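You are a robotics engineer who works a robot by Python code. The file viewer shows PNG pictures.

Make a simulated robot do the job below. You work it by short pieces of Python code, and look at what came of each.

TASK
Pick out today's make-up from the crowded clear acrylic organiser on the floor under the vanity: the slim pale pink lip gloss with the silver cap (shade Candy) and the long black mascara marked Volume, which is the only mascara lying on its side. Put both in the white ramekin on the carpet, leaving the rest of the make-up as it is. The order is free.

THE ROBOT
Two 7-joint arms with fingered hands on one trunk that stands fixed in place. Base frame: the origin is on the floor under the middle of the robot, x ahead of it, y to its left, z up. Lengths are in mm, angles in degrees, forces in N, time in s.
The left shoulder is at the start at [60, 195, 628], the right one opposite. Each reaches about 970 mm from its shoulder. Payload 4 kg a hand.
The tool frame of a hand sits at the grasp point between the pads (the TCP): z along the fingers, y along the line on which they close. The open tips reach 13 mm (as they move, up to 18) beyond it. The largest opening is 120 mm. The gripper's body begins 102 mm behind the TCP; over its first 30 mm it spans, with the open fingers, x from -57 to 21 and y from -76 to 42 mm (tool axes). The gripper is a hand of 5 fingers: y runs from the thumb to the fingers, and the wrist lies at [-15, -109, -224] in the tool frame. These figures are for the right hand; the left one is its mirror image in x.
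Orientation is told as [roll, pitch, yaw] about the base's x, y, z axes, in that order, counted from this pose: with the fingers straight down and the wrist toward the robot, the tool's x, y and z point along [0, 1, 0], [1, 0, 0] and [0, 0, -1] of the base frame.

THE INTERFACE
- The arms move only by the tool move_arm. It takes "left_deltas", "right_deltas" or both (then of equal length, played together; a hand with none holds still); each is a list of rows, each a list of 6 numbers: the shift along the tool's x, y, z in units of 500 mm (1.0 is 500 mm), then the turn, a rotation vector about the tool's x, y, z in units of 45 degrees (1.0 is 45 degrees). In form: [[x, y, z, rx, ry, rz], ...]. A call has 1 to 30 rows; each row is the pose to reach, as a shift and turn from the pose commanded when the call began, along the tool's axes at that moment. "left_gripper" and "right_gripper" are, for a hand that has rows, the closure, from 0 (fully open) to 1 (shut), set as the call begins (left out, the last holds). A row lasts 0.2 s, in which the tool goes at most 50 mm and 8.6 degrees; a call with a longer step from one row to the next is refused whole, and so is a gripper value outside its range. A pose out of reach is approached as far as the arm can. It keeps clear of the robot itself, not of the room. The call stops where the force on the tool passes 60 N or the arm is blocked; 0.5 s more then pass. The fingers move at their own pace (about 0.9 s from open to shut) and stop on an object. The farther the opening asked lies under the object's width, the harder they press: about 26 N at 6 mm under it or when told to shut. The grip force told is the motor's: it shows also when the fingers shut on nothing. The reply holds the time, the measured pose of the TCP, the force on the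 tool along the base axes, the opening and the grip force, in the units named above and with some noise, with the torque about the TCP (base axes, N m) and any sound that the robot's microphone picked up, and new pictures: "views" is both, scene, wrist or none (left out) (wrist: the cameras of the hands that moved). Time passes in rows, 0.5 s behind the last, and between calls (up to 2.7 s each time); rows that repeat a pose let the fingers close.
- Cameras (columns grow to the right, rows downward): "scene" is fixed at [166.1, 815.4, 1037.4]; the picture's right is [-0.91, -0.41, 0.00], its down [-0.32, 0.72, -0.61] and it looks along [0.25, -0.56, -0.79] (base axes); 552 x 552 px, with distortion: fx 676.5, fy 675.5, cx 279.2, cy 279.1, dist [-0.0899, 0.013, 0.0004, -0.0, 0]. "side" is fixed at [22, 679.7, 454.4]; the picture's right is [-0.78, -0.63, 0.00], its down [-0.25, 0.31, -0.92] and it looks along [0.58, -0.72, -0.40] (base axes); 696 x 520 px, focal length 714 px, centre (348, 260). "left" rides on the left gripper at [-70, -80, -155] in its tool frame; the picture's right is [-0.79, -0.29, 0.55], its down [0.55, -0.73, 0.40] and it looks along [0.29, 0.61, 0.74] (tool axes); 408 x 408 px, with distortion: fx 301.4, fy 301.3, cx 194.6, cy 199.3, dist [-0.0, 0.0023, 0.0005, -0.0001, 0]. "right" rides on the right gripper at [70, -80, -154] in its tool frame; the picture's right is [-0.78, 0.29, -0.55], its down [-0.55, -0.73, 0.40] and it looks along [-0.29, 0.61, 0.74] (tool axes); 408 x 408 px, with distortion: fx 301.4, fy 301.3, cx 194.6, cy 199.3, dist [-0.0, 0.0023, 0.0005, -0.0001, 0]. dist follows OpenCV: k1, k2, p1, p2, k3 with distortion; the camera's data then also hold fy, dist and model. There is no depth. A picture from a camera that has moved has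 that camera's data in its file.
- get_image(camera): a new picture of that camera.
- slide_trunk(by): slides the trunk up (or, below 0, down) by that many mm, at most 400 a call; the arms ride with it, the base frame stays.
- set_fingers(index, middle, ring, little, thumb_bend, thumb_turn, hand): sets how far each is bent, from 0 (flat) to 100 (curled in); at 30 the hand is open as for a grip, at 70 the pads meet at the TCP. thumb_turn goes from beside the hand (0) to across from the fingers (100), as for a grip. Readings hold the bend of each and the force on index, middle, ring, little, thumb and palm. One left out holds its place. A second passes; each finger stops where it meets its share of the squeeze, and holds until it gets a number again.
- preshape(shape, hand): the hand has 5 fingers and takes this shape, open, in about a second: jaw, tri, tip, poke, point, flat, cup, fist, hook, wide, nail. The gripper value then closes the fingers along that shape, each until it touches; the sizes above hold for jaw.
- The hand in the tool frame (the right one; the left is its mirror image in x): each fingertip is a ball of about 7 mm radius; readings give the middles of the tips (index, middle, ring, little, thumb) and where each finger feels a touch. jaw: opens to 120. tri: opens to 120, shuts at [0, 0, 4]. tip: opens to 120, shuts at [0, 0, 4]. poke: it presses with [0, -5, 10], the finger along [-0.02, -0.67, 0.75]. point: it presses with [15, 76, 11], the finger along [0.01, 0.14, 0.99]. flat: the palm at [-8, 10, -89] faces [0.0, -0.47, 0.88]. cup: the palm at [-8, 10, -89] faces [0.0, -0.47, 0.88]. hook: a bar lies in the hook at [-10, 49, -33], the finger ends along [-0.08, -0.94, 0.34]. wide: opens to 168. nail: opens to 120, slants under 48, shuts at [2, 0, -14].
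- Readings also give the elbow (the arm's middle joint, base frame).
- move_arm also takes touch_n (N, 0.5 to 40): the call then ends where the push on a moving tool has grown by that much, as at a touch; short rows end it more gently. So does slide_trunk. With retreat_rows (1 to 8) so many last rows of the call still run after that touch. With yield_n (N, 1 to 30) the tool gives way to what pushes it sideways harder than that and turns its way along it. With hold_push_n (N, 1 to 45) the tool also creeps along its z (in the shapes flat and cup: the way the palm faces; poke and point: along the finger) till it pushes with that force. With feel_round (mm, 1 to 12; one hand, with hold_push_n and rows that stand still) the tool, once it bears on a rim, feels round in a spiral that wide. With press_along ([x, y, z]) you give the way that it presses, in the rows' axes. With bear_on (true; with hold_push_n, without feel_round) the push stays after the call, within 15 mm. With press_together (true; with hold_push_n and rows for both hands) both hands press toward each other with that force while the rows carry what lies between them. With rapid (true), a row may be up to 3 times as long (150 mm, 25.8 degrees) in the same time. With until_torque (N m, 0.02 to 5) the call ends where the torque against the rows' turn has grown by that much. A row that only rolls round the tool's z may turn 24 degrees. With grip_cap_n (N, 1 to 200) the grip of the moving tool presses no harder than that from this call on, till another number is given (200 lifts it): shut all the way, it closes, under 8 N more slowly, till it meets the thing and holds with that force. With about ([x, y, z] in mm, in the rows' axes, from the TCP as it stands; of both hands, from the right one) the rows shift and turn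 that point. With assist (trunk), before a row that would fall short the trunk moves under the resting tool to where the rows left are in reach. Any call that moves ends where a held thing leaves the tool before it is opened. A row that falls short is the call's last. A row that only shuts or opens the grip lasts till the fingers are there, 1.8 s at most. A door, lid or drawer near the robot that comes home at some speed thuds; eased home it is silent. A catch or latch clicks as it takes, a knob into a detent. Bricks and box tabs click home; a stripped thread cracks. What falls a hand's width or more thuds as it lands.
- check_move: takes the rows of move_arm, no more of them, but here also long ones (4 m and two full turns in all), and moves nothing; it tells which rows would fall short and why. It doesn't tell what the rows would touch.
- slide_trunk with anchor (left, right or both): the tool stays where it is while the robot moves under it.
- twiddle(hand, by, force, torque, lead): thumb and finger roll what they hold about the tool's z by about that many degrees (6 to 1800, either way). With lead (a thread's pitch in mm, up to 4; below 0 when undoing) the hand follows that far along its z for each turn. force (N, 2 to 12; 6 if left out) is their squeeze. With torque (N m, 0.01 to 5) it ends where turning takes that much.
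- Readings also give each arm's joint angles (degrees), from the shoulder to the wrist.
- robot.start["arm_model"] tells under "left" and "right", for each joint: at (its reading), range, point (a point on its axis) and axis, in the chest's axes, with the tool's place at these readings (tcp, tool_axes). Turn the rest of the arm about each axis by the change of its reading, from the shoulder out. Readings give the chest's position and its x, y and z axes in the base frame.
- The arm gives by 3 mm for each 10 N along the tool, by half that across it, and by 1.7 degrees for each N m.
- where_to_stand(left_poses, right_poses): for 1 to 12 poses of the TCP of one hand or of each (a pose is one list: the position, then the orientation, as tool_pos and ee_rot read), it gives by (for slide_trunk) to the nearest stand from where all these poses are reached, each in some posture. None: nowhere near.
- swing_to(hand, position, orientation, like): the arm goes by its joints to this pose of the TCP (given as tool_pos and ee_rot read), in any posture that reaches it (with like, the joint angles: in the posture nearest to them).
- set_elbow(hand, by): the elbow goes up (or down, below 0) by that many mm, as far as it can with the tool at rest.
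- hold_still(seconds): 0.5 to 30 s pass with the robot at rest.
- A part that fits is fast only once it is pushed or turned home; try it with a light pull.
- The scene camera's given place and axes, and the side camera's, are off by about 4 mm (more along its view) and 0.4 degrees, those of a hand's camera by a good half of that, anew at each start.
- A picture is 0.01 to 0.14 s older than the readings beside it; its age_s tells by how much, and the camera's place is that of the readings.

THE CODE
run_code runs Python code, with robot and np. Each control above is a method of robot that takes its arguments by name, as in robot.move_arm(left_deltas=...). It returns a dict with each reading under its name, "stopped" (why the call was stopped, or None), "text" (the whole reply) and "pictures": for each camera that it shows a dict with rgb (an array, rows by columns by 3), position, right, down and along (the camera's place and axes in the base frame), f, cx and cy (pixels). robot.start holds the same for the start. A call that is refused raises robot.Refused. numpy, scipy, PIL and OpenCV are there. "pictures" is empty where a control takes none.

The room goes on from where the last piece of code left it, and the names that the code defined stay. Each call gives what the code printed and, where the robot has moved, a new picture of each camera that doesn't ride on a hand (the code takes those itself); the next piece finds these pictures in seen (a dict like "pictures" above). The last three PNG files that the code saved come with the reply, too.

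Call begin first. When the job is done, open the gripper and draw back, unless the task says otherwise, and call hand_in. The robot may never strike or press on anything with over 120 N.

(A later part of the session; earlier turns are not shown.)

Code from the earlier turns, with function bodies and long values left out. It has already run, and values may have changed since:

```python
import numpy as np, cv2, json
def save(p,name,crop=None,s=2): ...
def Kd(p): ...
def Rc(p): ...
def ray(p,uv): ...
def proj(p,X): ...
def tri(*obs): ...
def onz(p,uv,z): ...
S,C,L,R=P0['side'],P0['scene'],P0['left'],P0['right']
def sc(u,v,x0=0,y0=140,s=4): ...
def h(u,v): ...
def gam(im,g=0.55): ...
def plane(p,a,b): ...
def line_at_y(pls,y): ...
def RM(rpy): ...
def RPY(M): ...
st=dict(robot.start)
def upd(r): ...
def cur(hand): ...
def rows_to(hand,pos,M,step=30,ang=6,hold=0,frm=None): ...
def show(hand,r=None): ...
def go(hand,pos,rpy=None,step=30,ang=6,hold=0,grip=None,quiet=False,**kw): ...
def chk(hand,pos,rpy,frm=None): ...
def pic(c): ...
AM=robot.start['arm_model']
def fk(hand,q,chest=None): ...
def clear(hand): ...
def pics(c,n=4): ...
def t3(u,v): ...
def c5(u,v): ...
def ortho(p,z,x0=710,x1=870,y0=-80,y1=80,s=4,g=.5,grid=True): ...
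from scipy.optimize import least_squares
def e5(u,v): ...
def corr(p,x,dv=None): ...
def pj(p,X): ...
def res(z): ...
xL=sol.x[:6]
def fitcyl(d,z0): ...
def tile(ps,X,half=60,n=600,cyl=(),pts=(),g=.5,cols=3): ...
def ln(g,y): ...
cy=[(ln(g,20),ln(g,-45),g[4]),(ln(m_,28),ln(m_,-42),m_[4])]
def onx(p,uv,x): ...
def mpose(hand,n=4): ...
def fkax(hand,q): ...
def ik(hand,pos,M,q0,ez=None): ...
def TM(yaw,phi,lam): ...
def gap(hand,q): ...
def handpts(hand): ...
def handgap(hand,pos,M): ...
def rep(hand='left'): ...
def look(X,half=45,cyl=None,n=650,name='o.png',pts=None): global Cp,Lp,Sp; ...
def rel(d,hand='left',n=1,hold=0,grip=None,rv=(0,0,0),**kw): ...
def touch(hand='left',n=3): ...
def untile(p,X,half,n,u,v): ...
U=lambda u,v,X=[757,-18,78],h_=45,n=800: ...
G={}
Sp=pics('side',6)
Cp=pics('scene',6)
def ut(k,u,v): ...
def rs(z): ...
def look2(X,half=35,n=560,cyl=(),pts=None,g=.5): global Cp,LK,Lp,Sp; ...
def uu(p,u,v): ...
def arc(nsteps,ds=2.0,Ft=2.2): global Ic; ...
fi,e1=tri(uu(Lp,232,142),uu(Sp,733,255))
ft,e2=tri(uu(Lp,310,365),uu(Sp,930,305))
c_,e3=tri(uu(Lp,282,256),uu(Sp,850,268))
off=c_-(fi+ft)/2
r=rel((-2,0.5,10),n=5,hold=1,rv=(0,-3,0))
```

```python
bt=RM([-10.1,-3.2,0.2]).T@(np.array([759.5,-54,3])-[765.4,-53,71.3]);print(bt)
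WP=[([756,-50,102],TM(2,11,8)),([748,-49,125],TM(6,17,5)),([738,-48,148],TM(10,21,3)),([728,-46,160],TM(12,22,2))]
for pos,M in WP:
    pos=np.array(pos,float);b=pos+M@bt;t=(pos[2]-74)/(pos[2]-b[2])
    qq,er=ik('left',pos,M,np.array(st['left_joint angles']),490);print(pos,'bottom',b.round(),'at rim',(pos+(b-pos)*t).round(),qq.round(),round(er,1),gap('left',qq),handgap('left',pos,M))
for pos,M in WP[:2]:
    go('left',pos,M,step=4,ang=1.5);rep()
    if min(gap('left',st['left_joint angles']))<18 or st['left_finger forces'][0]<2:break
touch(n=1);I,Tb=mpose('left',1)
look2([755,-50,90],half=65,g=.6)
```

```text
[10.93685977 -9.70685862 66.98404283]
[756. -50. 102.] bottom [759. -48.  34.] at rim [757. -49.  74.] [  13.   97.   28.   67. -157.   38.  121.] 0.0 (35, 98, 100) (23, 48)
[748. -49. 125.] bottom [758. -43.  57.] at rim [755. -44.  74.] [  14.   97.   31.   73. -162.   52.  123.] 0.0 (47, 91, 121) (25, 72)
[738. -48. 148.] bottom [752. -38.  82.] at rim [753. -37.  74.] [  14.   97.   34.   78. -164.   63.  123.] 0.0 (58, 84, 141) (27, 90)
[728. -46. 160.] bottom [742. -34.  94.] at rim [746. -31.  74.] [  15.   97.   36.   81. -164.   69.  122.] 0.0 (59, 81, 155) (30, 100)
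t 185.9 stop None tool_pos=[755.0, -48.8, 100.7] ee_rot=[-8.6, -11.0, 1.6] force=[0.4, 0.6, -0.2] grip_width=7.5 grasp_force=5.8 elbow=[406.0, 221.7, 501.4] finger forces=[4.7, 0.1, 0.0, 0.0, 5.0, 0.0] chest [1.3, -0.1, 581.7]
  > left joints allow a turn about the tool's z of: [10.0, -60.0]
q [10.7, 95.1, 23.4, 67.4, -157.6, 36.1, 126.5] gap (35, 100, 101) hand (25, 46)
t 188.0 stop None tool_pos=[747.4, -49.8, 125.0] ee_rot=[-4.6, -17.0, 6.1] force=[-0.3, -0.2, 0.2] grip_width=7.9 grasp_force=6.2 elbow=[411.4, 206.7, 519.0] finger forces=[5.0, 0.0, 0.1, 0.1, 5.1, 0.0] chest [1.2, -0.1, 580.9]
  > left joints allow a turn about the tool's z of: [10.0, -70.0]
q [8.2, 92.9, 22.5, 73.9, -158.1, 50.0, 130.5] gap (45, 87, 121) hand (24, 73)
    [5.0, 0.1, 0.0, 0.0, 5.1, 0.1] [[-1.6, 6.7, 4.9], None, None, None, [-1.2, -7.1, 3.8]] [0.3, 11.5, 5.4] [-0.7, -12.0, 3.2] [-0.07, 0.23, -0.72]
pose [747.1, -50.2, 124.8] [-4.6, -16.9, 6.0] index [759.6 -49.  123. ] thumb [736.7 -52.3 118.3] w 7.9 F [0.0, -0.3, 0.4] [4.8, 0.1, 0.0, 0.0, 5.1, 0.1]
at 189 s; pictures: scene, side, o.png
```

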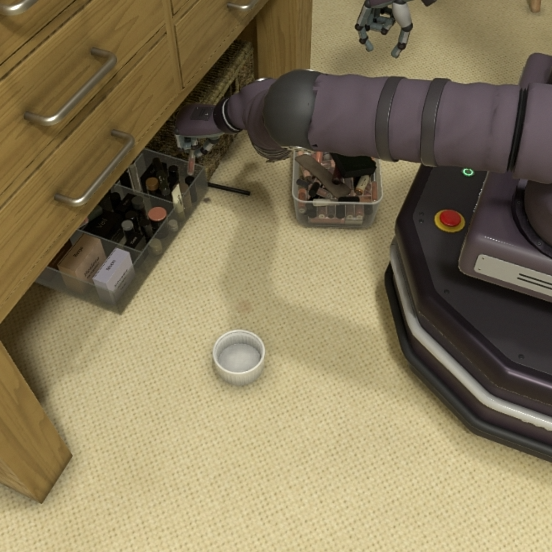

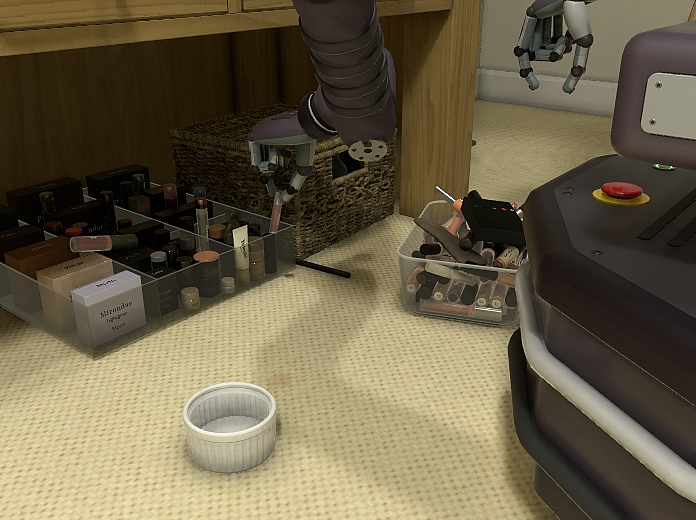

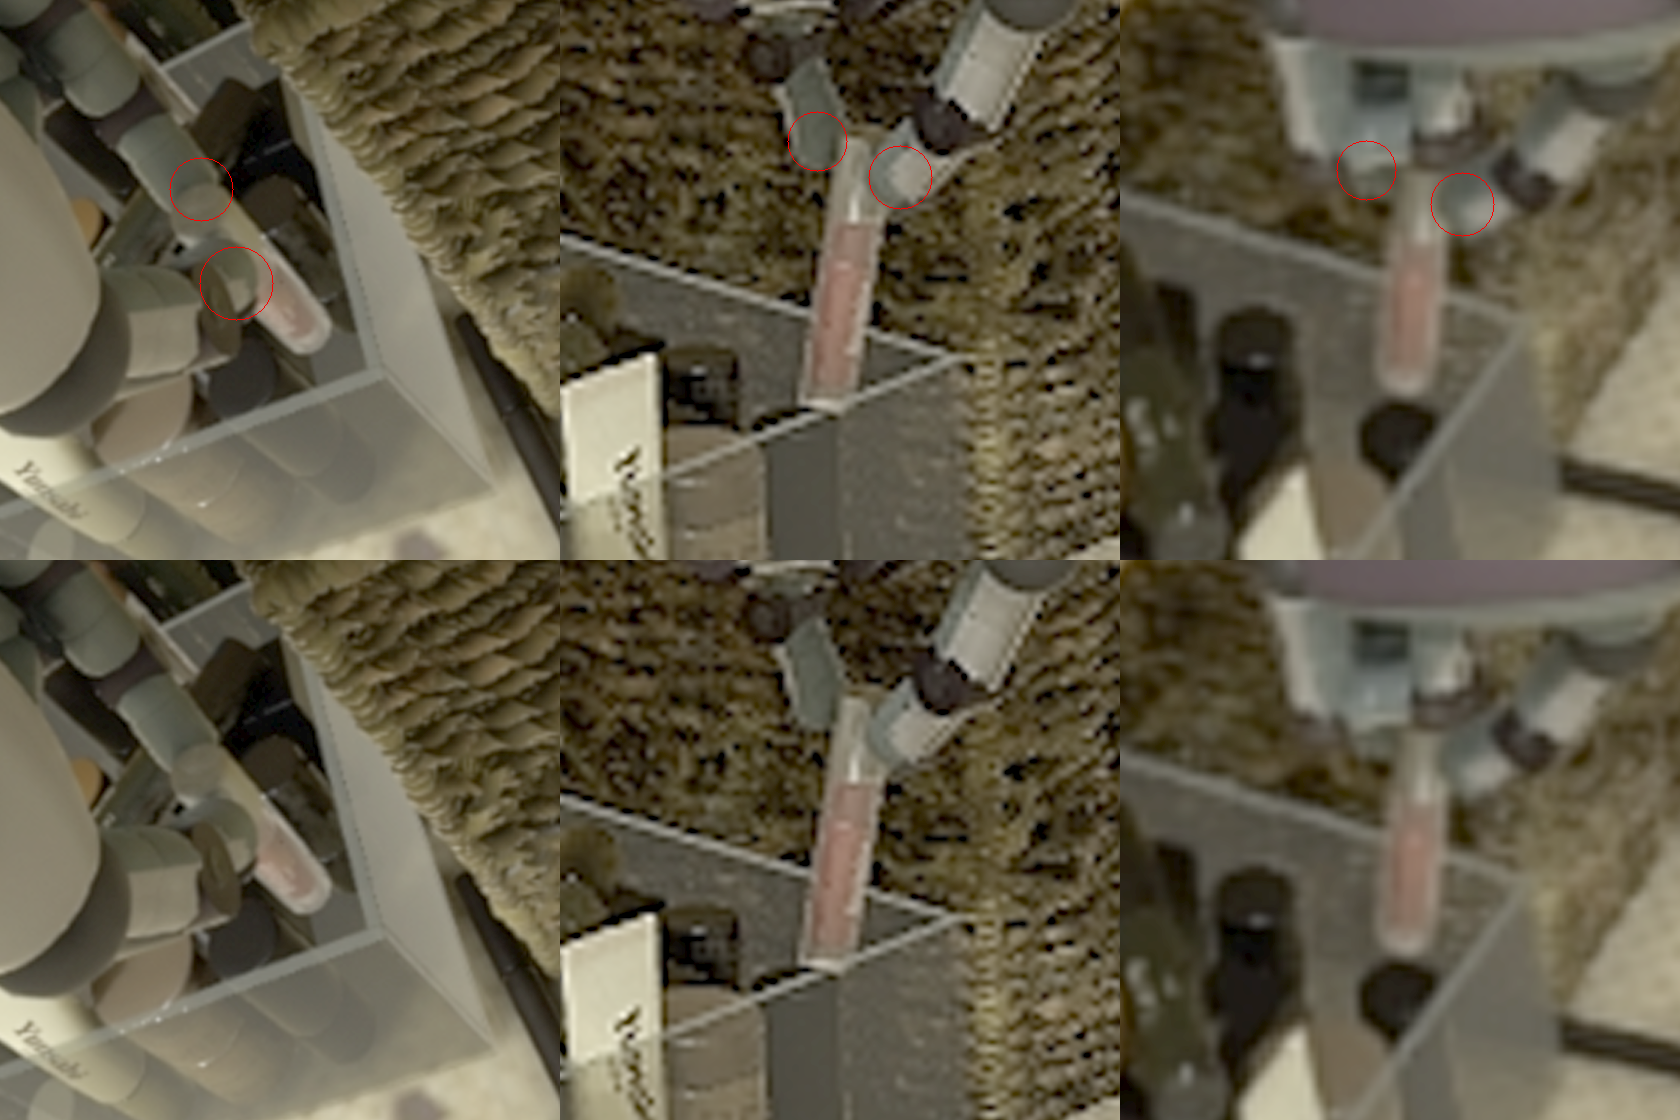

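```python
for pos,M in WP[2:]:
    go('left',pos,M,step=5,ang=1.5);rep()
go('left',[660,-15,165],TM(12,12,0),step=10,ang=1.5);rep();touch(n=1)
for z in(60,150,250): print('base',z,[onz(C,u,z).tolist() for u in((388,275),(392,245),(405,355),(465,425))])
print('estop',tri((C,(450,218)),(S,(621,190))),'front corner',tri((C,(396,226)),(S,(530,192))))
qn=np.array(st['left_joint angles']);lo,hi=np.array(AM['left']['range']).T
for yaw in(-30,0,20,40):
  for phi in(-25,-10,5):
    for lam in(-35,-20):
        M=TM(yaw,phi,lam);b=M@bt;tilt=np.degrees(np.arccos(-b[2]/np.linalg.norm(b)))
        pos=np.array([480,295,8.])-b+np.r_[b[:2]/np.linalg.norm(b[:2])*12,0]
        qq,er=ik('left',pos,M,np.array([45,76,20,114,-150,55,120.]),560)
        P=fk('left',qq)[0]
        if er<1:print(yaw,phi,lam,'tilt',round(tilt),qq.round(),'J',P[5].round(),'E',P[3].round(),gap('left',qq))
```

```text
t 190.8 stop None tool_pos=[738.1, -47.5, 147.7] ee_rot=[-3.3, -21.2, 10.3] force=[-0.6, -0.5, -0.3] grip_width=7.4 grasp_force=6.3 elbow=[411.3, 205.9, 525.1] finger forces=[4.9, 0.0, 0.1, 0.0, 5.0, 0.1] chest [1.2, -0.2, 581.0]
  > left joints allow a turn about the tool's z of: [10.0, -80.0]
q [7.0, 91.5, 23.1, 78.9, -157.7, 60.4, 132.9] gap (58, 81, 141) hand (28, 89)
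t 191.9 stop None tool_pos=[728.2, -45.6, 159.2] ee_rot=[-1.8, -22.0, 11.8] force=[0.0, -0.4, -0.1] grip_width=7.4 grasp_force=5.9 elbow=[409.5, 201.3, 549.4] finger forces=[4.9, 0.0, 0.1, 0.0, 5.0, 0.2] chest [0.5, -0.2, 581.0]
  > left joints allow a turn about the tool's z of: [20.0, -80.0]
q [4.5, 89.0, 21.2, 82.5, -154.1, 64.2, 134.8] gap (58, 75, 155) hand (30, 99)
t 194.0 stop None tool_pos=[658.8, -16.3, 165.0] ee_rot=[-0.1, -11.8, 12.2] force=[-0.4, 0.5, 0.2] grip_width=7.5 grasp_force=5.5 elbow=[410.3, 242.3, 586.7] finger forces=[4.9, 0.0, 0.0, 0.0, 5.0, 0.1] chest [0.5, -0.1, 581.0]
  > left joints allow a turn about the tool's z of: [30.0, -100.0]
q [9.1, 80.9, 23.5, 99.1, -146.6, 65.8, 132.2] gap (69, 86, 209) hand (80, 103)
    [5.4, 0.0, 0.1, 0.0, 5.4, 0.0] [[-1.5, 5.6, 3.3], None, None, None, [-1.2, -6.9, 4.4]] [-0.8, 10.8, 3.5] [-0.3, -12.6, 3.2] [0.01, 0.11, 0.12]
base 60 [[294.4, 40.3, 60.0], [310.5, -31.8, 60.0], [213.5, 191.2, 60.0], [86.6, 275.9, 60.0]]
base 150 [[282.6, 111.7, 150.0], [297.2, 46.2, 150.0], [209.1, 248.7, 150.0], [93.9, 325.6, 150.0]]
base 250 [[269.5, 191.0, 250.0], [282.4, 132.9, 250.0], [204.3, 312.6, 250.0], [102.0, 380.8, 250.0]]
estop (array([215.3,  50.9, 259.9]), [0.4, 0.4]) front corner (array([285.8,  93.8, 253.5]), [3.3, 3.3])
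-30 -25 -35 tilt 54 [  31.   77.    9.  115. -156.   59.   73.] J [408. 160. 271.] E [363. 375. 561.] (212, 174, 359)
-30 -25 -20 tilt 44 [  43.   74.   21.  114. -146.   48.   60.] J [452. 211. 302.] E [321. 432. 562.] (168, 162, 366)
0 -25 -35 tilt 54 [  26.   79.   13.  105. -129.   63.   82.] J [486. 142. 271.] E [381. 341. 560.] (146, 134, 298)
0 -25 -20 tilt 44 [  40.   76.   23.  108. -130.   55.   78.] J [498. 208. 302.] E [338. 412. 561.] (129, 131, 346)
0 -10 -35 tilt 48 [  27.   79.    8.  113. -149.   71.  103.] J [420. 143. 265.] E [375. 353. 560.] (204, 162, 349)
0 -10 -20 tilt 34 [  45.   74.   18.  116. -157.   60.   99.] J [424. 210. 298.] E [315. 438. 561.] (191, 185, 386)
0 5 -35 tilt 44 [  21.   81.   -3.  117. -160.   81.  126.] J [359. 144. 242.] E [390. 320. 559.] (211, 168, 384)
20 -25 -35 tilt 54 [  23.   80.   15.   97. -112.   64.   87.] J [538. 153. 271.] E [388. 325. 559.] (101, 106, 272)
20 -25 -20 tilt 44 [  38.   76.   25.  103. -119.   58.   88.] J [526. 219. 302.] E [343. 405. 560.] (97, 111, 342)
20 -10 -35 tilt 48 [  24.   80.   12.  106. -130.   73.  108.] J [476. 132. 265.] E [386. 331. 559.] (156, 137, 298)
20 -10 -20 tilt 34 [  41.   75.   20.  113. -143.   66.  110.] J [457. 196. 298.] E [332. 419. 560.] (164, 164, 361)
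20 5 -35 tilt 44 [  17.   82.    3.  111. -137.   82.  129.] J [418. 111. 242.] E [399. 294. 559.] (189, 146, 336)
20 5 -20 tilt 29 [  36.   76.   10.  118. -158.   77.  131.] J [392. 174. 276.] E [348. 398. 560.] (226, 191, 390)
40 -25 -35 tilt 54 [ 21.  81.  14.  87. -95.  64.  90.] J [583. 181. 271.] E [392. 312. 557.] (69, 82, 280)
40 -25 -20 tilt 44 [  38.   76.   26.   98. -109.   61.   98.] J [550. 240. 302.] E [345. 403. 560.] (73, 99, 353)
40 -10 -35 tilt 48 [  21.   81.   13.   97. -111.   73.  111.] J [532. 140. 265.] E [393. 312. 559.] (109, 108, 264)
40 -10 -20 tilt 34 [  38.   76.   23.  109. -128.   70.  119.] J [492. 194. 298.] E [344. 404. 560.] (134, 141, 338)
40 5 -35 tilt 44 [  14.   83.    6.  102. -116.   80.  131.] J [485. 101. 242.] E [404. 271. 558.] (159, 126, 270)
40 5 -20 tilt 29 [  31.   78.   14.  114. -138.   81.  139.] J [439. 151. 276.] E [366. 371. 559.] (185, 164, 342)
at 195 s; pictures: scene, side
```

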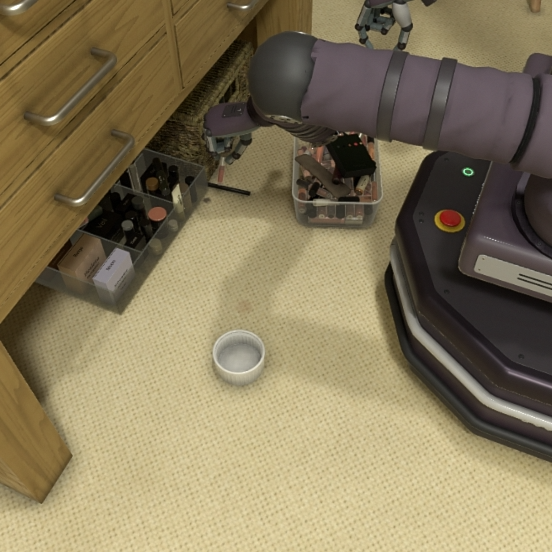

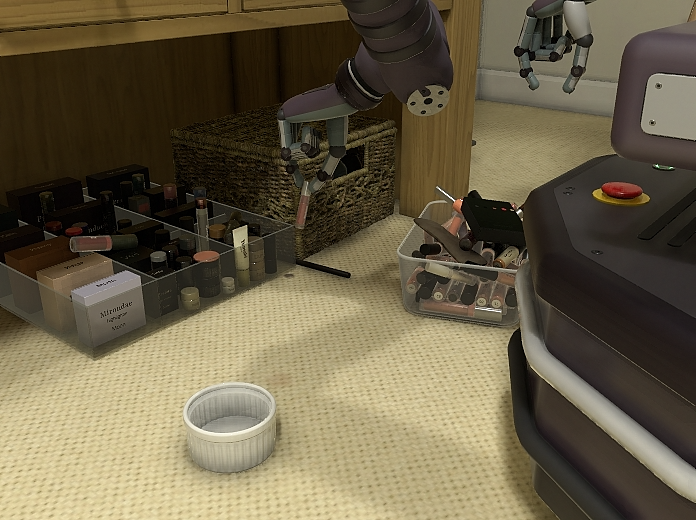

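```python
go('left',[590,110,160],TM(20,5,-15),step=15,ang=2.5);rep()
Mr=TM(25,0,-30)
chk('left',[500,265,140],Mr)
go('left',[500,265,140],Mr,step=15,ang=2.5,hold=1);rep();touch(n=1)
I,Tb=mpose('left',1)
look2([480,295,55],half=85,g=.9)
```

```text
t 197.2 stop None tool_pos=[591.1, 112.3, 162.0] ee_rot=[15.1, -5.2, 20.0] force=[-0.2, 0.8, 0.2] grip_width=8.5 grasp_force=5.9 elbow=[399.2, 279.9, 624.8] finger forces=[4.7, 0.0, 0.0, 0.0, 4.8, 0.1] chest [0.4, 0.0, 581.0]
  > left joints allow a turn about the tool's z of: [360.0, -70.0]
q [12.9, 73.0, 20.2, 111.4, -132.2, 74.5, 127.3] gap (99, 128, 255) hand (205, 153)
every row is in reach
left fingertips at the last pose, as now bent (base frame): [[509.0, 271.0, 136.0], [508.0, 236.0, 205.0], [502.0, 245.0, 220.0], [498.0, 252.0, 232.0], [489.0, 260.0, 137.0]]
t 200.1 stop None tool_pos=[499.9, 264.4, 139.7] ee_rot=[30.2, 0.1, 25.0] force=[0.2, 0.0, -0.4] grip_width=8.5 grasp_force=6.1 elbow=[382.9, 335.0, 637.1] finger forces=[4.6, 0.0, 0.0, 0.1, 4.7, 0.0] chest [2.2, 0.4, 583.0]
  > left joints allow a turn about the tool's z of: [360.0, -70.0]
q [20.8, 67.7, 11.4, 121.2, -130.2, 77.6, 124.2] gap (160, 150, 345) hand (302, 273)
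    [4.6, 0.0, 0.0, 0.0, 4.8, 0.1] [[-1.2, 6.0, 5.0], None, None, None, [-0.8, -7.8, 3.6]] [-0.1, 10.6, 3.9] [0.5, -11.4, 2.6] [-0.39, 0.21, -0.22]
pose [500.0, 264.1, 139.7] [30.2, 0.1, 25.0] index [508.8 270.3 136.3] thumb [488.9 260.9 137.7] w 8.5 F [-0.6, -0.3, -0.2] [4.8, 0.0, 0.0, 0.1, 4.8, 0.0]
at 201 s; pictures: scene, side, o.png
```

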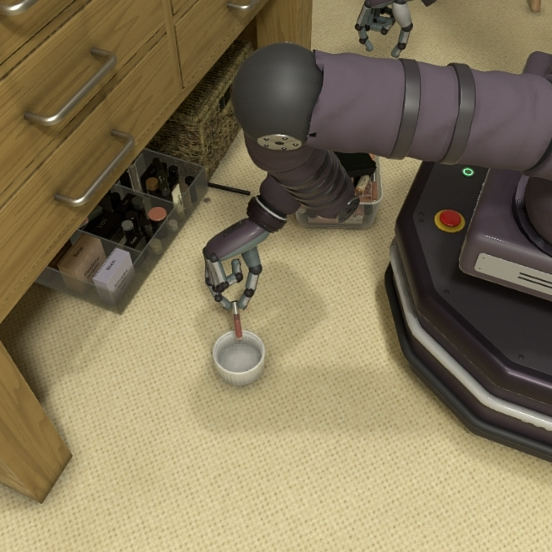

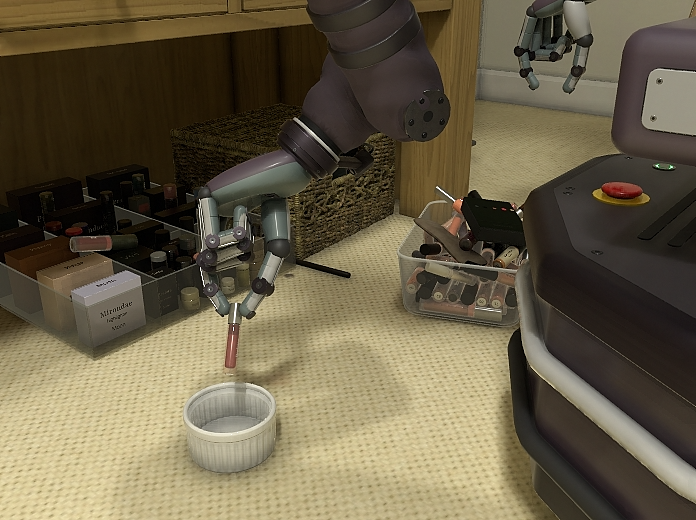

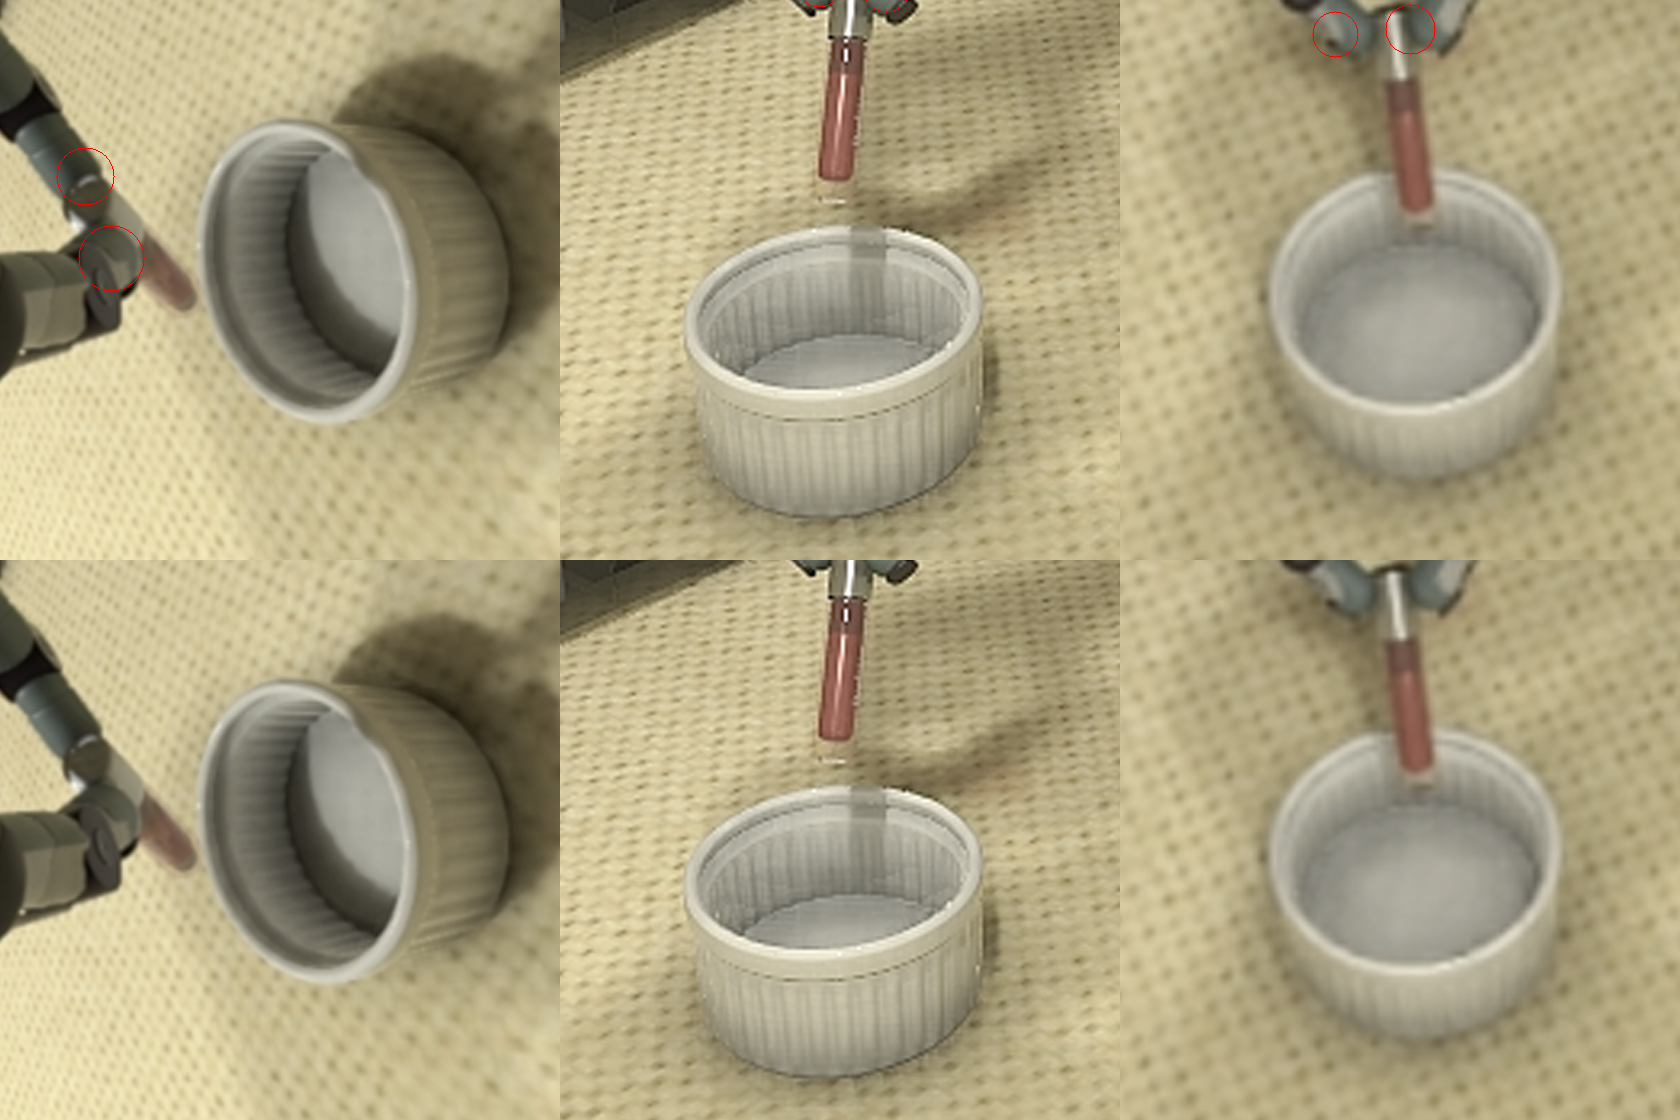

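```python
rimL=[(207,230),(222,160),(280,125),(335,140),(385,205),(410,300),(388,385),(325,417),(260,385),(215,305)]
rimS=[(692,325),(730,268),(850,231),(945,250),(977,300),(935,362),(815,396),(720,375)]
def rs(z):
    o=[]
    for p,us in((Lp,rimL),(Sp,rimS)):
        for u in us:
            X=onz(*uu(p,*u),z[2]);c,v=ray(*uu(p,*u));X=c+v*(z[2]-c[2])/v[2];o.append(np.hypot(*(X[:2]-z[:2]))-z[3])
    return o
s=least_squares(rs,[480,295,45,42]);print(s.x.round(1),np.round(s.fun,1));RK=s.x
for z in(3,6,9):print(z,[round(float(np.hypot(*(onz(*uu(Lp,*u),z)[:2]-RK[:2]))),1) for u in((288,240),(300,310),(345,360),(305,175))],[round(float(np.hypot(*(onz(*uu(Sp,*u),z)[:2]-RK[:2]))),1) for u in((745,372),(860,335),(940,347))])
ft_,e=tri(uu(Lp,190,305),uu(Sp,834,192));p0,M=cur('left');print('foot',ft_,e,'pred',(p0+M@bt).round(1),tri(uu(Sp,834,192),uu(Cp,1419,218)))
```

```text
[482.7 297.7  45.1  42.9] [-0.5  3.7  2.2  0.8 -2.2 -2.1 -1.  -0.5 -0.5 -1.  -1.9 -2.3 -0.5  1.9
  1.9  1.6  0.5 -0.1]
3 [43.9, 45.3, 41.2, 43.6] [42.1, 45.0, 47.2]
6 [41.0, 42.4, 39.1, 41.5] [39.0, 40.9, 44.4]
9 [38.1, 39.6, 37.2, 39.6] [36.0, 36.7, 41.6]
foot [476.1 297.6  88.8] [0.3, 0.3] pred [472.9 299.1  87.3] (array([474.1, 295.6,  90.6]), [3.3, 3.3])
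at 201 s; pictures: none, as the robot has not moved
```

```python
p0,M=cur('left');bt=M.T@(np.array([475.5,297.5,88.8])-p0);print(bt)
Mr=TM(25,0,-38);b=Mr@bt;u=b[:2]/np.linalg.norm(b[:2]);print(b,u)
foot=np.r_[np.array([482,297])+23*u,13.];pos=foot-b;print(pos)
chk('left',pos,Mr)
go('left',pos+[0,0,55],Mr,step=8,ang=2)
go('left',pos+[0,0,6],Mr,step=6,hold=1,touch_n=2.5);touch(n=1)
I,Tb=mpose('left',1)
look2([482,297,35],half=65,g=.9)
```

```text
[ 9.50023676 -8.00024131 64.43882091]
[-27.18084612  39.35932897 -44.92955405] [-0.5682497   0.82285617]
[496.11110299 276.56636294  57.92955405]
every row is in reach
left fingertips at the last pose, as now bent (base frame): [[505.0, 283.0, 54.0], [508.0, 240.0, 119.0], [503.0, 248.0, 135.0], [499.0, 253.0, 148.0], [485.0, 272.0, 56.0]]
t 202.3 stop None tool_pos=[495.5, 275.4, 113.2] ee_rot=[37.8, 0.2, 24.9] force=[0.3, 0.5, -0.6] grip_width=8.5 grasp_force=6.5 elbow=[395.8, 311.6, 606.8] finger forces=[4.7, 0.1, 0.0, 0.1, 4.9, 0.1] chest [2.2, 0.3, 582.8]
  > left joints allow a turn about the tool's z of: [80.0, -70.0]
t 204.7 stop None tool_pos=[496.9, 277.9, 63.5] ee_rot=[38.0, -0.3, 24.8] force=[0.5, 0.2, 0.5] grip_width=8.5 grasp_force=6.1 elbow=[395.3, 299.7, 562.3] finger forces=[4.6, 0.0, 0.0, 0.0, 4.7, 0.0] chest [2.2, 0.3, 582.8]
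  > left joints allow a turn about the tool's z of: [80.0, -80.0]
    [4.6, 0.0, 0.1, 0.0, 4.7, 0.0] [[-1.6, 6.3, 5.2], None, None, None, [-0.9, -7.1, 4.7]] [-0.1, 10.6, 3.9] [0.5, -11.4, 2.6] [-0.24, 0.08, 0.21]
pose [497.1, 278.1, 63.7] [38.0, -0.3, 24.8] index [505.8 284.7  60.6] thumb [485.9 275.1  61.9] w 8.5 F [0.7, 1.2, -1.4] [4.7, 0.0, 0.0, 0.0, 4.8, 0.0]
at 206 s; pictures: scene, side, o.png
```

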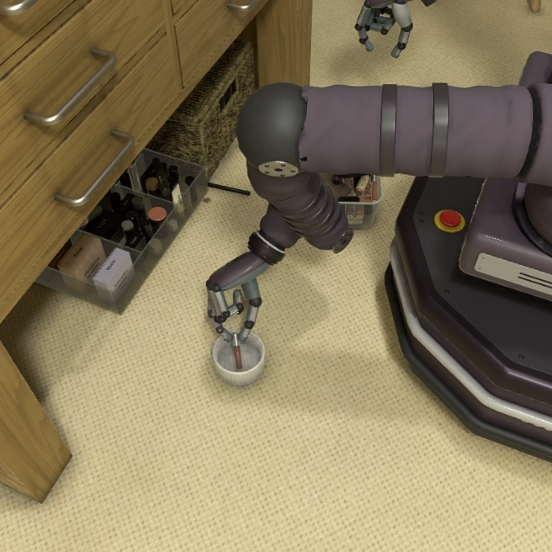

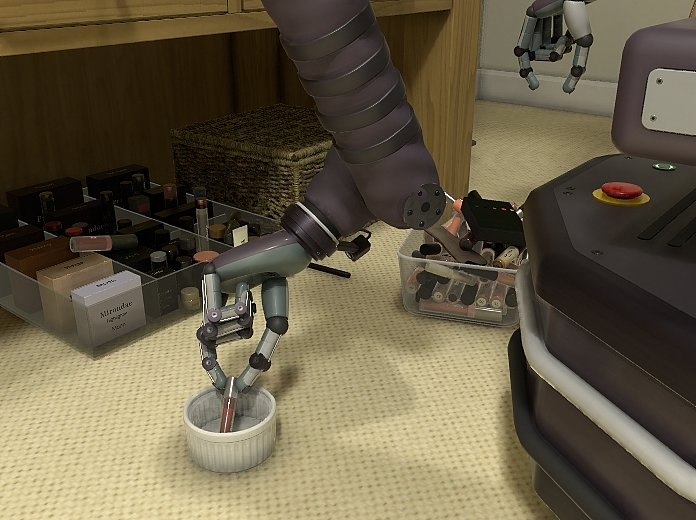

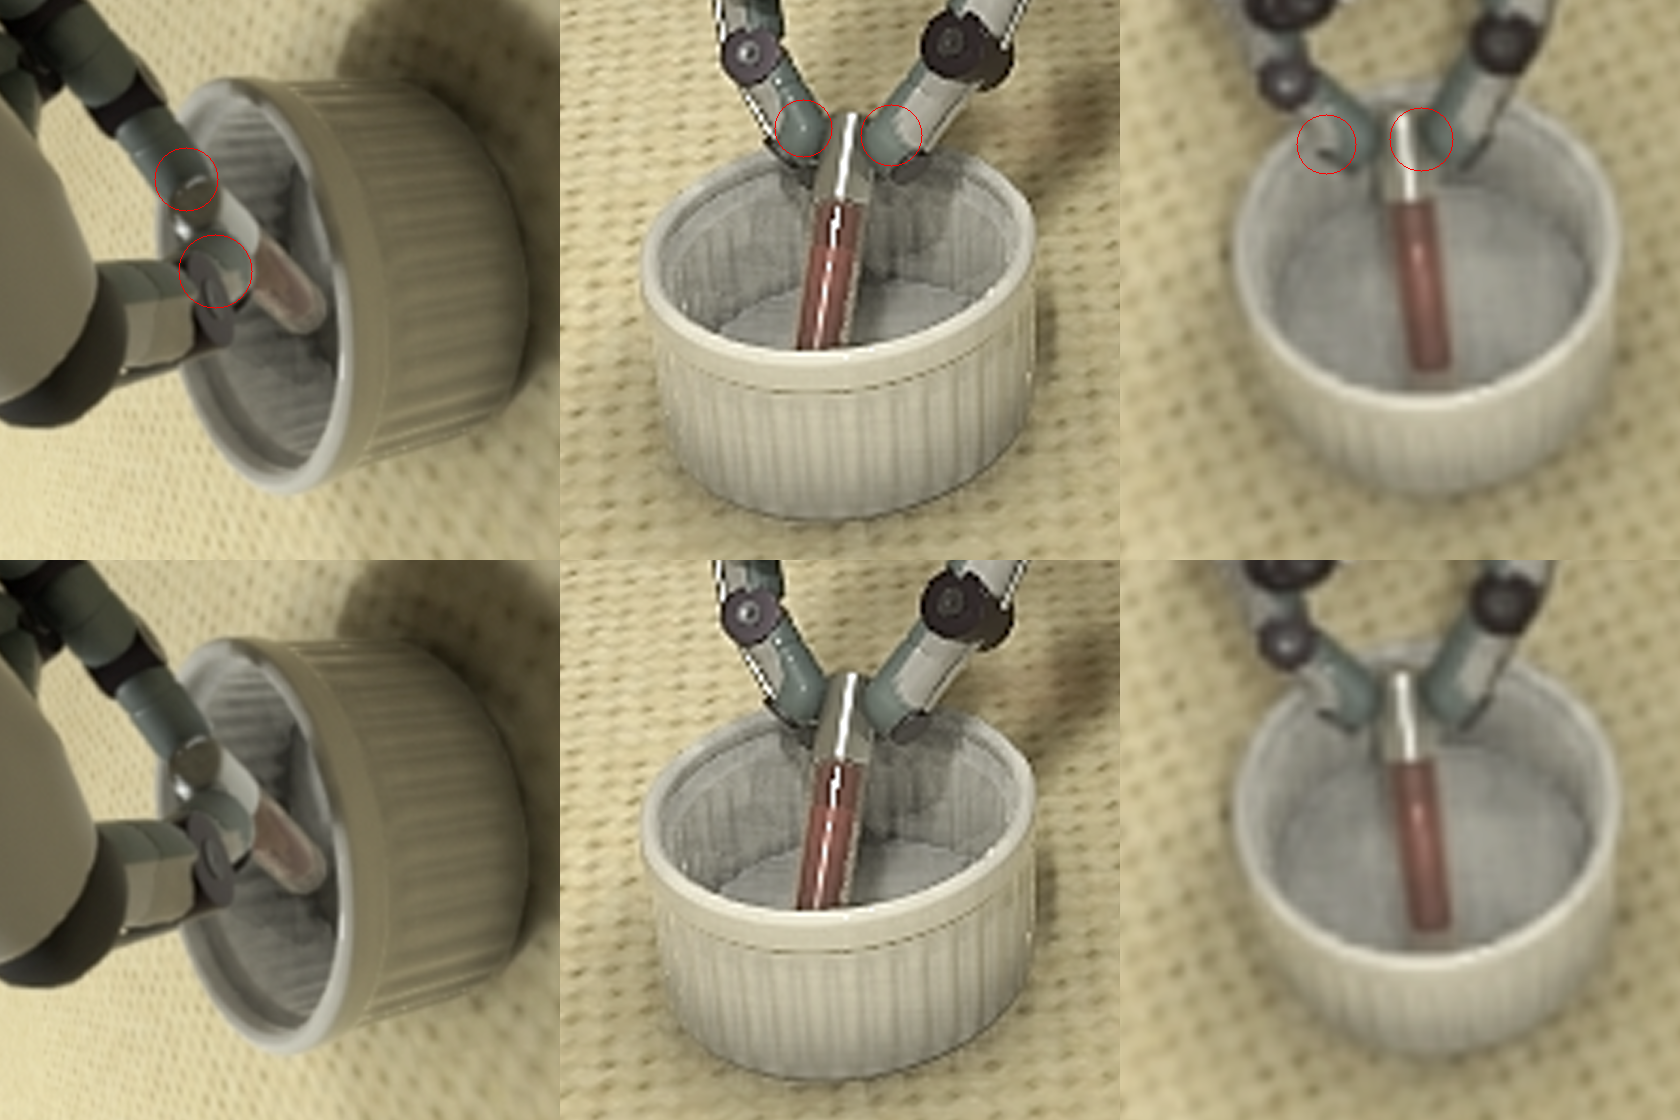

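```python
for i in range(5):
    r=rel((0,0,-2),n=2,hold=2)
    if np.linalg.norm(r['left_mean force'])>1.2:break
r=rel((0,0,0),hold=4,grip=0.8)
r=rel((8,-15,60),n=6,hold=2)
I,Tb=mpose('left',1)
look2([482,297,35],half=65,g=.9)
```

```text
[497.7, 275.7, 62.2] F [-0.7, 0.8, 0.4] ff [4.7, 0.0, 0.0, 0.1, 4.9, 0.0] w 8.5 g 5.8  []
[496.4, 277.3, 58.8] F [0.3, 0.9, 0.3] ff [4.7, 0.0, 0.0, 0.1, 4.8, 0.1] w 8.5 g 6.3  []
[495.9, 277.3, 56.8] F [-0.9, -0.5, -0.1] ff [4.7, 0.0, 0.0, 0.0, 4.9, 0.0] w 8.5 g 5.6  []
[496.8, 278.5, 56.3] F [-0.3, -0.3, -0.4] ff [4.7, 0.1, 0.0, 0.0, 5.0, 0.0] w 8.5 g 5.8  []
[497.3, 276.8, 54.3] F [0.8, -0.3, -0.5] ff [4.8, 0.1, 0.1, 0.0, 5.0, 0.0] w 8.5 g 6.2  []
[497.3, 276.9, 54.3] F [-0.5, -0.6, 0.3] ff [0.1, 0.0, 0.0, 0.1, 0.1, 0.0] w 23.8 g 0.0  []
[505.2, 261.0, 114.2] F [-0.8, 0.0, 0.0] ff [0.0, 0.1, 0.0, 0.0, 0.0, 0.0] w 23.8 g 0.1  []
pose [505.3, 261.1, 114.5] [38.0, -0.3, 24.8] index [521.1 272.4 111.2] thumb [486.8 254.5 112.8] w 23.8 F [1.0, 0.2, -0.6] [0.0, 0.0, 0.1, 0.0, 0.0, 0.0]
at 214 s; pictures: scene, side, o.png
```

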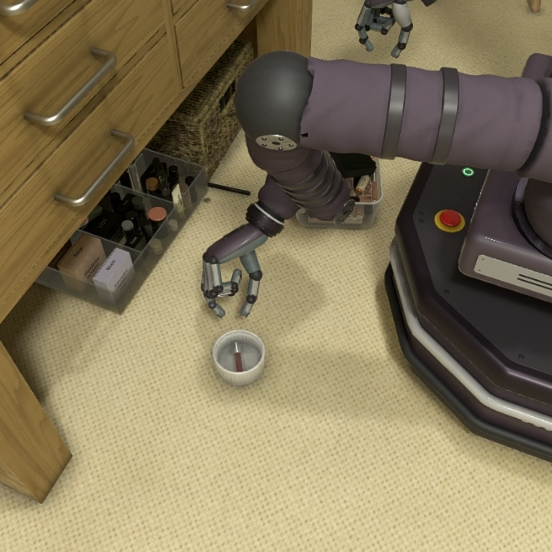

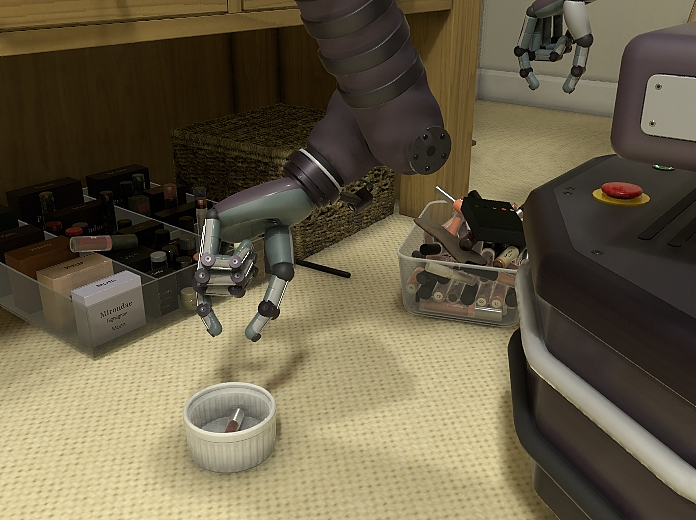

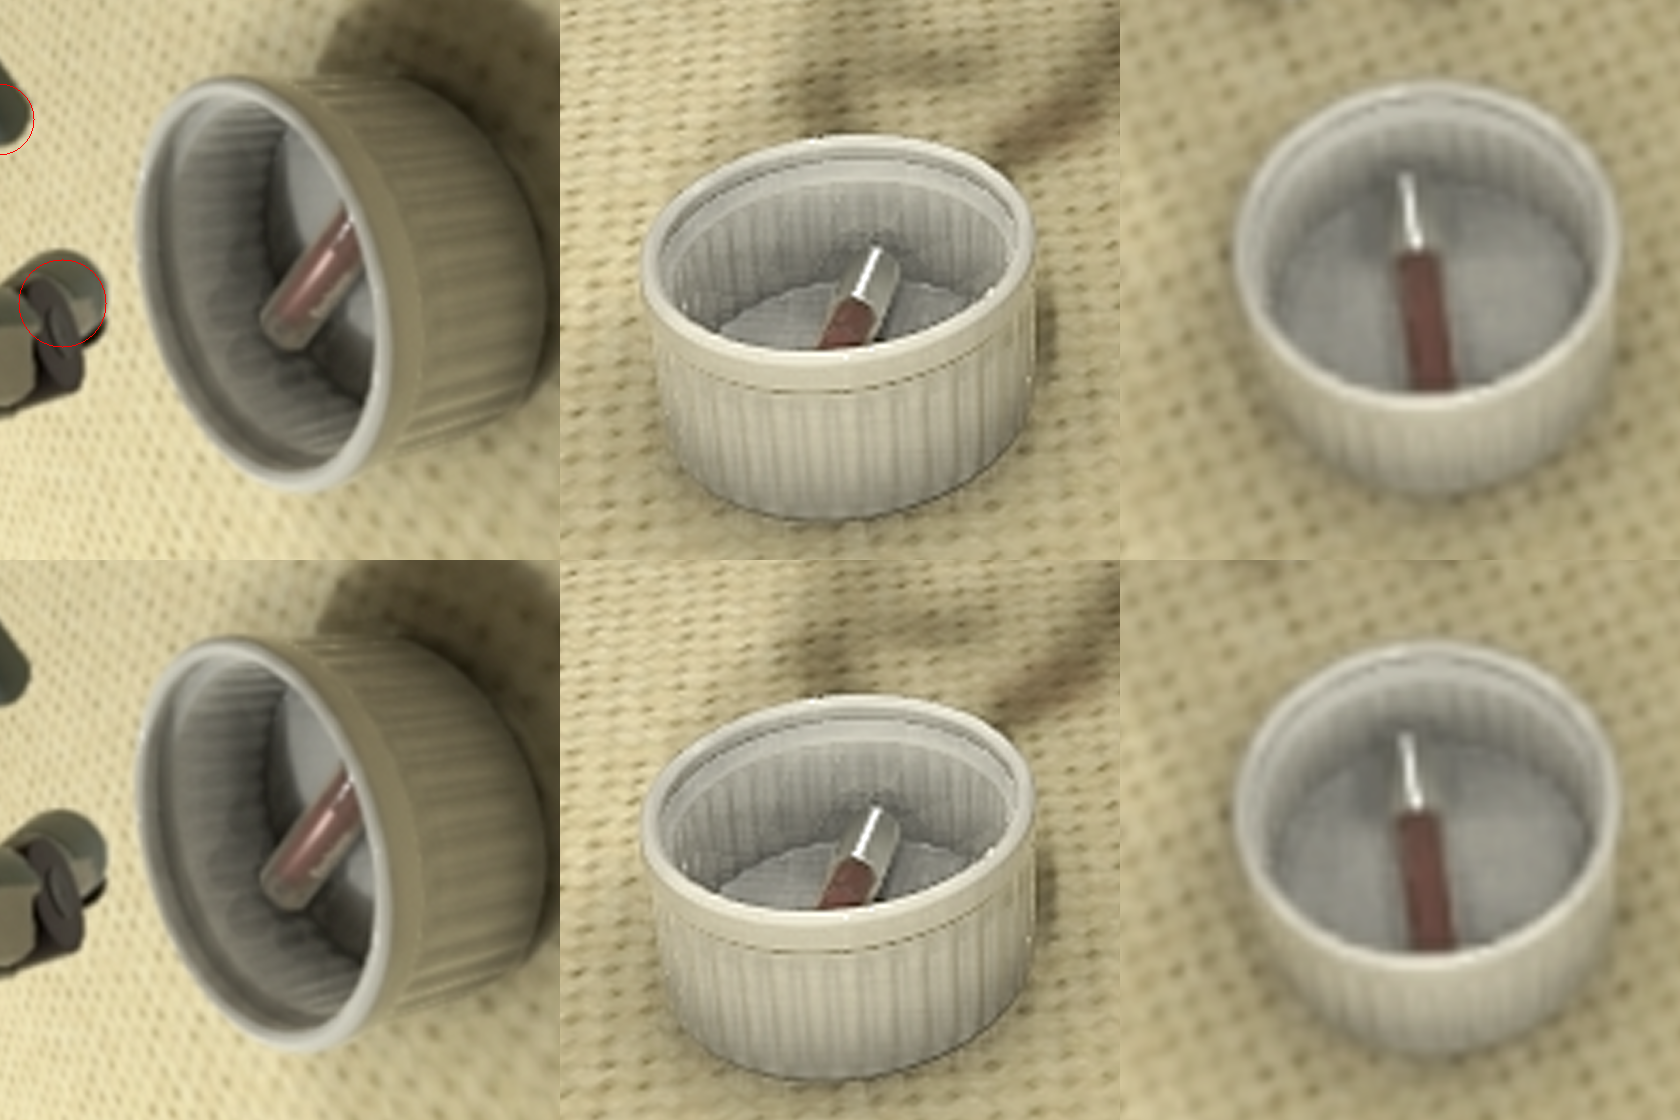

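```python
Mm=TM(40,12,20)
path=[([600,80,150],TM(25,8,-5)),([700,-10,130],TM(30,13,10)),([760,-14,115],TM(37,14,18)),([805,-14,103],Mm),([809,-13,78],Mm)]
qq=np.array(st['left_joint angles'])
for pos,M in path:
    pos=np.array(pos,float);qq,er=ik('left',pos,M,qq,500);print(pos,qq.round(),round(er,1),gap('left',qq),handgap('left',pos,M))
for pos,M in path[:3]:
    go('left',pos,M,step=15,ang=3,grip=0.76);rep()
    if min(gap('left',st['left_joint angles']))<25:break
G['m1']=corr(pics('left',4),xL)
chk('left',[809,-13,78],Mm)
I,Tb=mpose('left',1)
look2([805,-8,78],half=65,cyl=cy[1:],g=.45)
```

```text
[600.  80. 150.] [  31.   89.   39.  108. -151.   88.  121.] 0.0 (108, 134, 247) (191, 133)
[700. -10. 130.] [  16.   95.   33.   85. -152.   72.  137.] 0.0 (74, 95, 154) (79, 54)
[760. -14. 115.] [   8.   97.   25.   70. -148.   62.  149.] 0.0 (52, 96, 102) (41, 44)
[805. -14. 103.] [  -2.  100.   12.   54. -133.   48.  152.] 0.0 (35, 102, 64) (32, 36)
[809. -13.  78.] [ -12.  103.   -9.   48. -116.   37.  160.] 0.0 (59, 112, 48) (33, 17)
t 217.7 stop None tool_pos=[601.6, 81.5, 149.6] ee_rot=[5.2, -7.9, 25.6] force=[-0.6, 0.6, -0.5] grip_width=27.0 grasp_force=0.0 elbow=[403.8, 280.8, 604.8] finger forces=[0.0, 0.0, 0.0, 0.1, 0.1, 0.0] chest [0.3, -1.5, 582.4]
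  > left joints allow a turn about the tool's z of: [360.0, -70.0]
q [14.3, 76.6, 21.2, 109.7, -138.4, 74.7, 138.7] gap (108, 129, 245) hand (191, 132)
t 220.2 stop None tool_pos=[700.2, -11.2, 129.8] ee_rot=[-9.9, -12.9, 29.6] force=[-1.4, -0.8, 0.6] grip_width=27.0 grasp_force=0.1 elbow=[410.1, 220.6, 542.0] finger forces=[0.0, 0.0, 0.0, 0.1, 0.0, 0.0] chest [0.4, -1.6, 582.4]
  > left joints allow a turn about the tool's z of: [20.0, -90.0]
q [8.5, 89.1, 22.9, 86.5, -145.9, 67.1, 145.8] gap (74, 92, 156) hand (77, 54)
t 221.8 stop None tool_pos=[758.3, -11.8, 115.9] ee_rot=[-18.4, -14.2, 37.0] force=[-0.2, -0.2, 0.0] grip_width=27.0 grasp_force=0.1 elbow=[405.9, 203.8, 501.0] finger forces=[0.0, 0.0, 0.0, 0.0, 0.0, 0.0] chest [1.3, -0.5, 579.5]
  > left joints allow a turn about the tool's z of: [20.0, -60.0]
q [8.2, 95.9, 24.1, 71.3, -148.9, 61.9, 150.5] gap (53, 97, 105) hand (43, 43)
every row is in reach
left fingertips at the last pose, as now bent (base frame): [[827.0, -1.0, 78.0], [779.0, -4.0, 125.0], [764.0, 7.0, 129.0], [754.0, 17.0, 131.0], [794.0, -28.0, 70.0]]
pose [758.5, -11.9, 115.8] [-18.4, -14.2, 37.0] index [ 7.766e+02 -5.000e-01  1.159e+02] thumb [743.2 -25.5 106.2] w 27.0 F [0.1, -0.3, -0.5] [0.1, 0.0, 0.0, 0.0, 0.0, 0.0]
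at 222 s; pictures: scene, side, o.png
```

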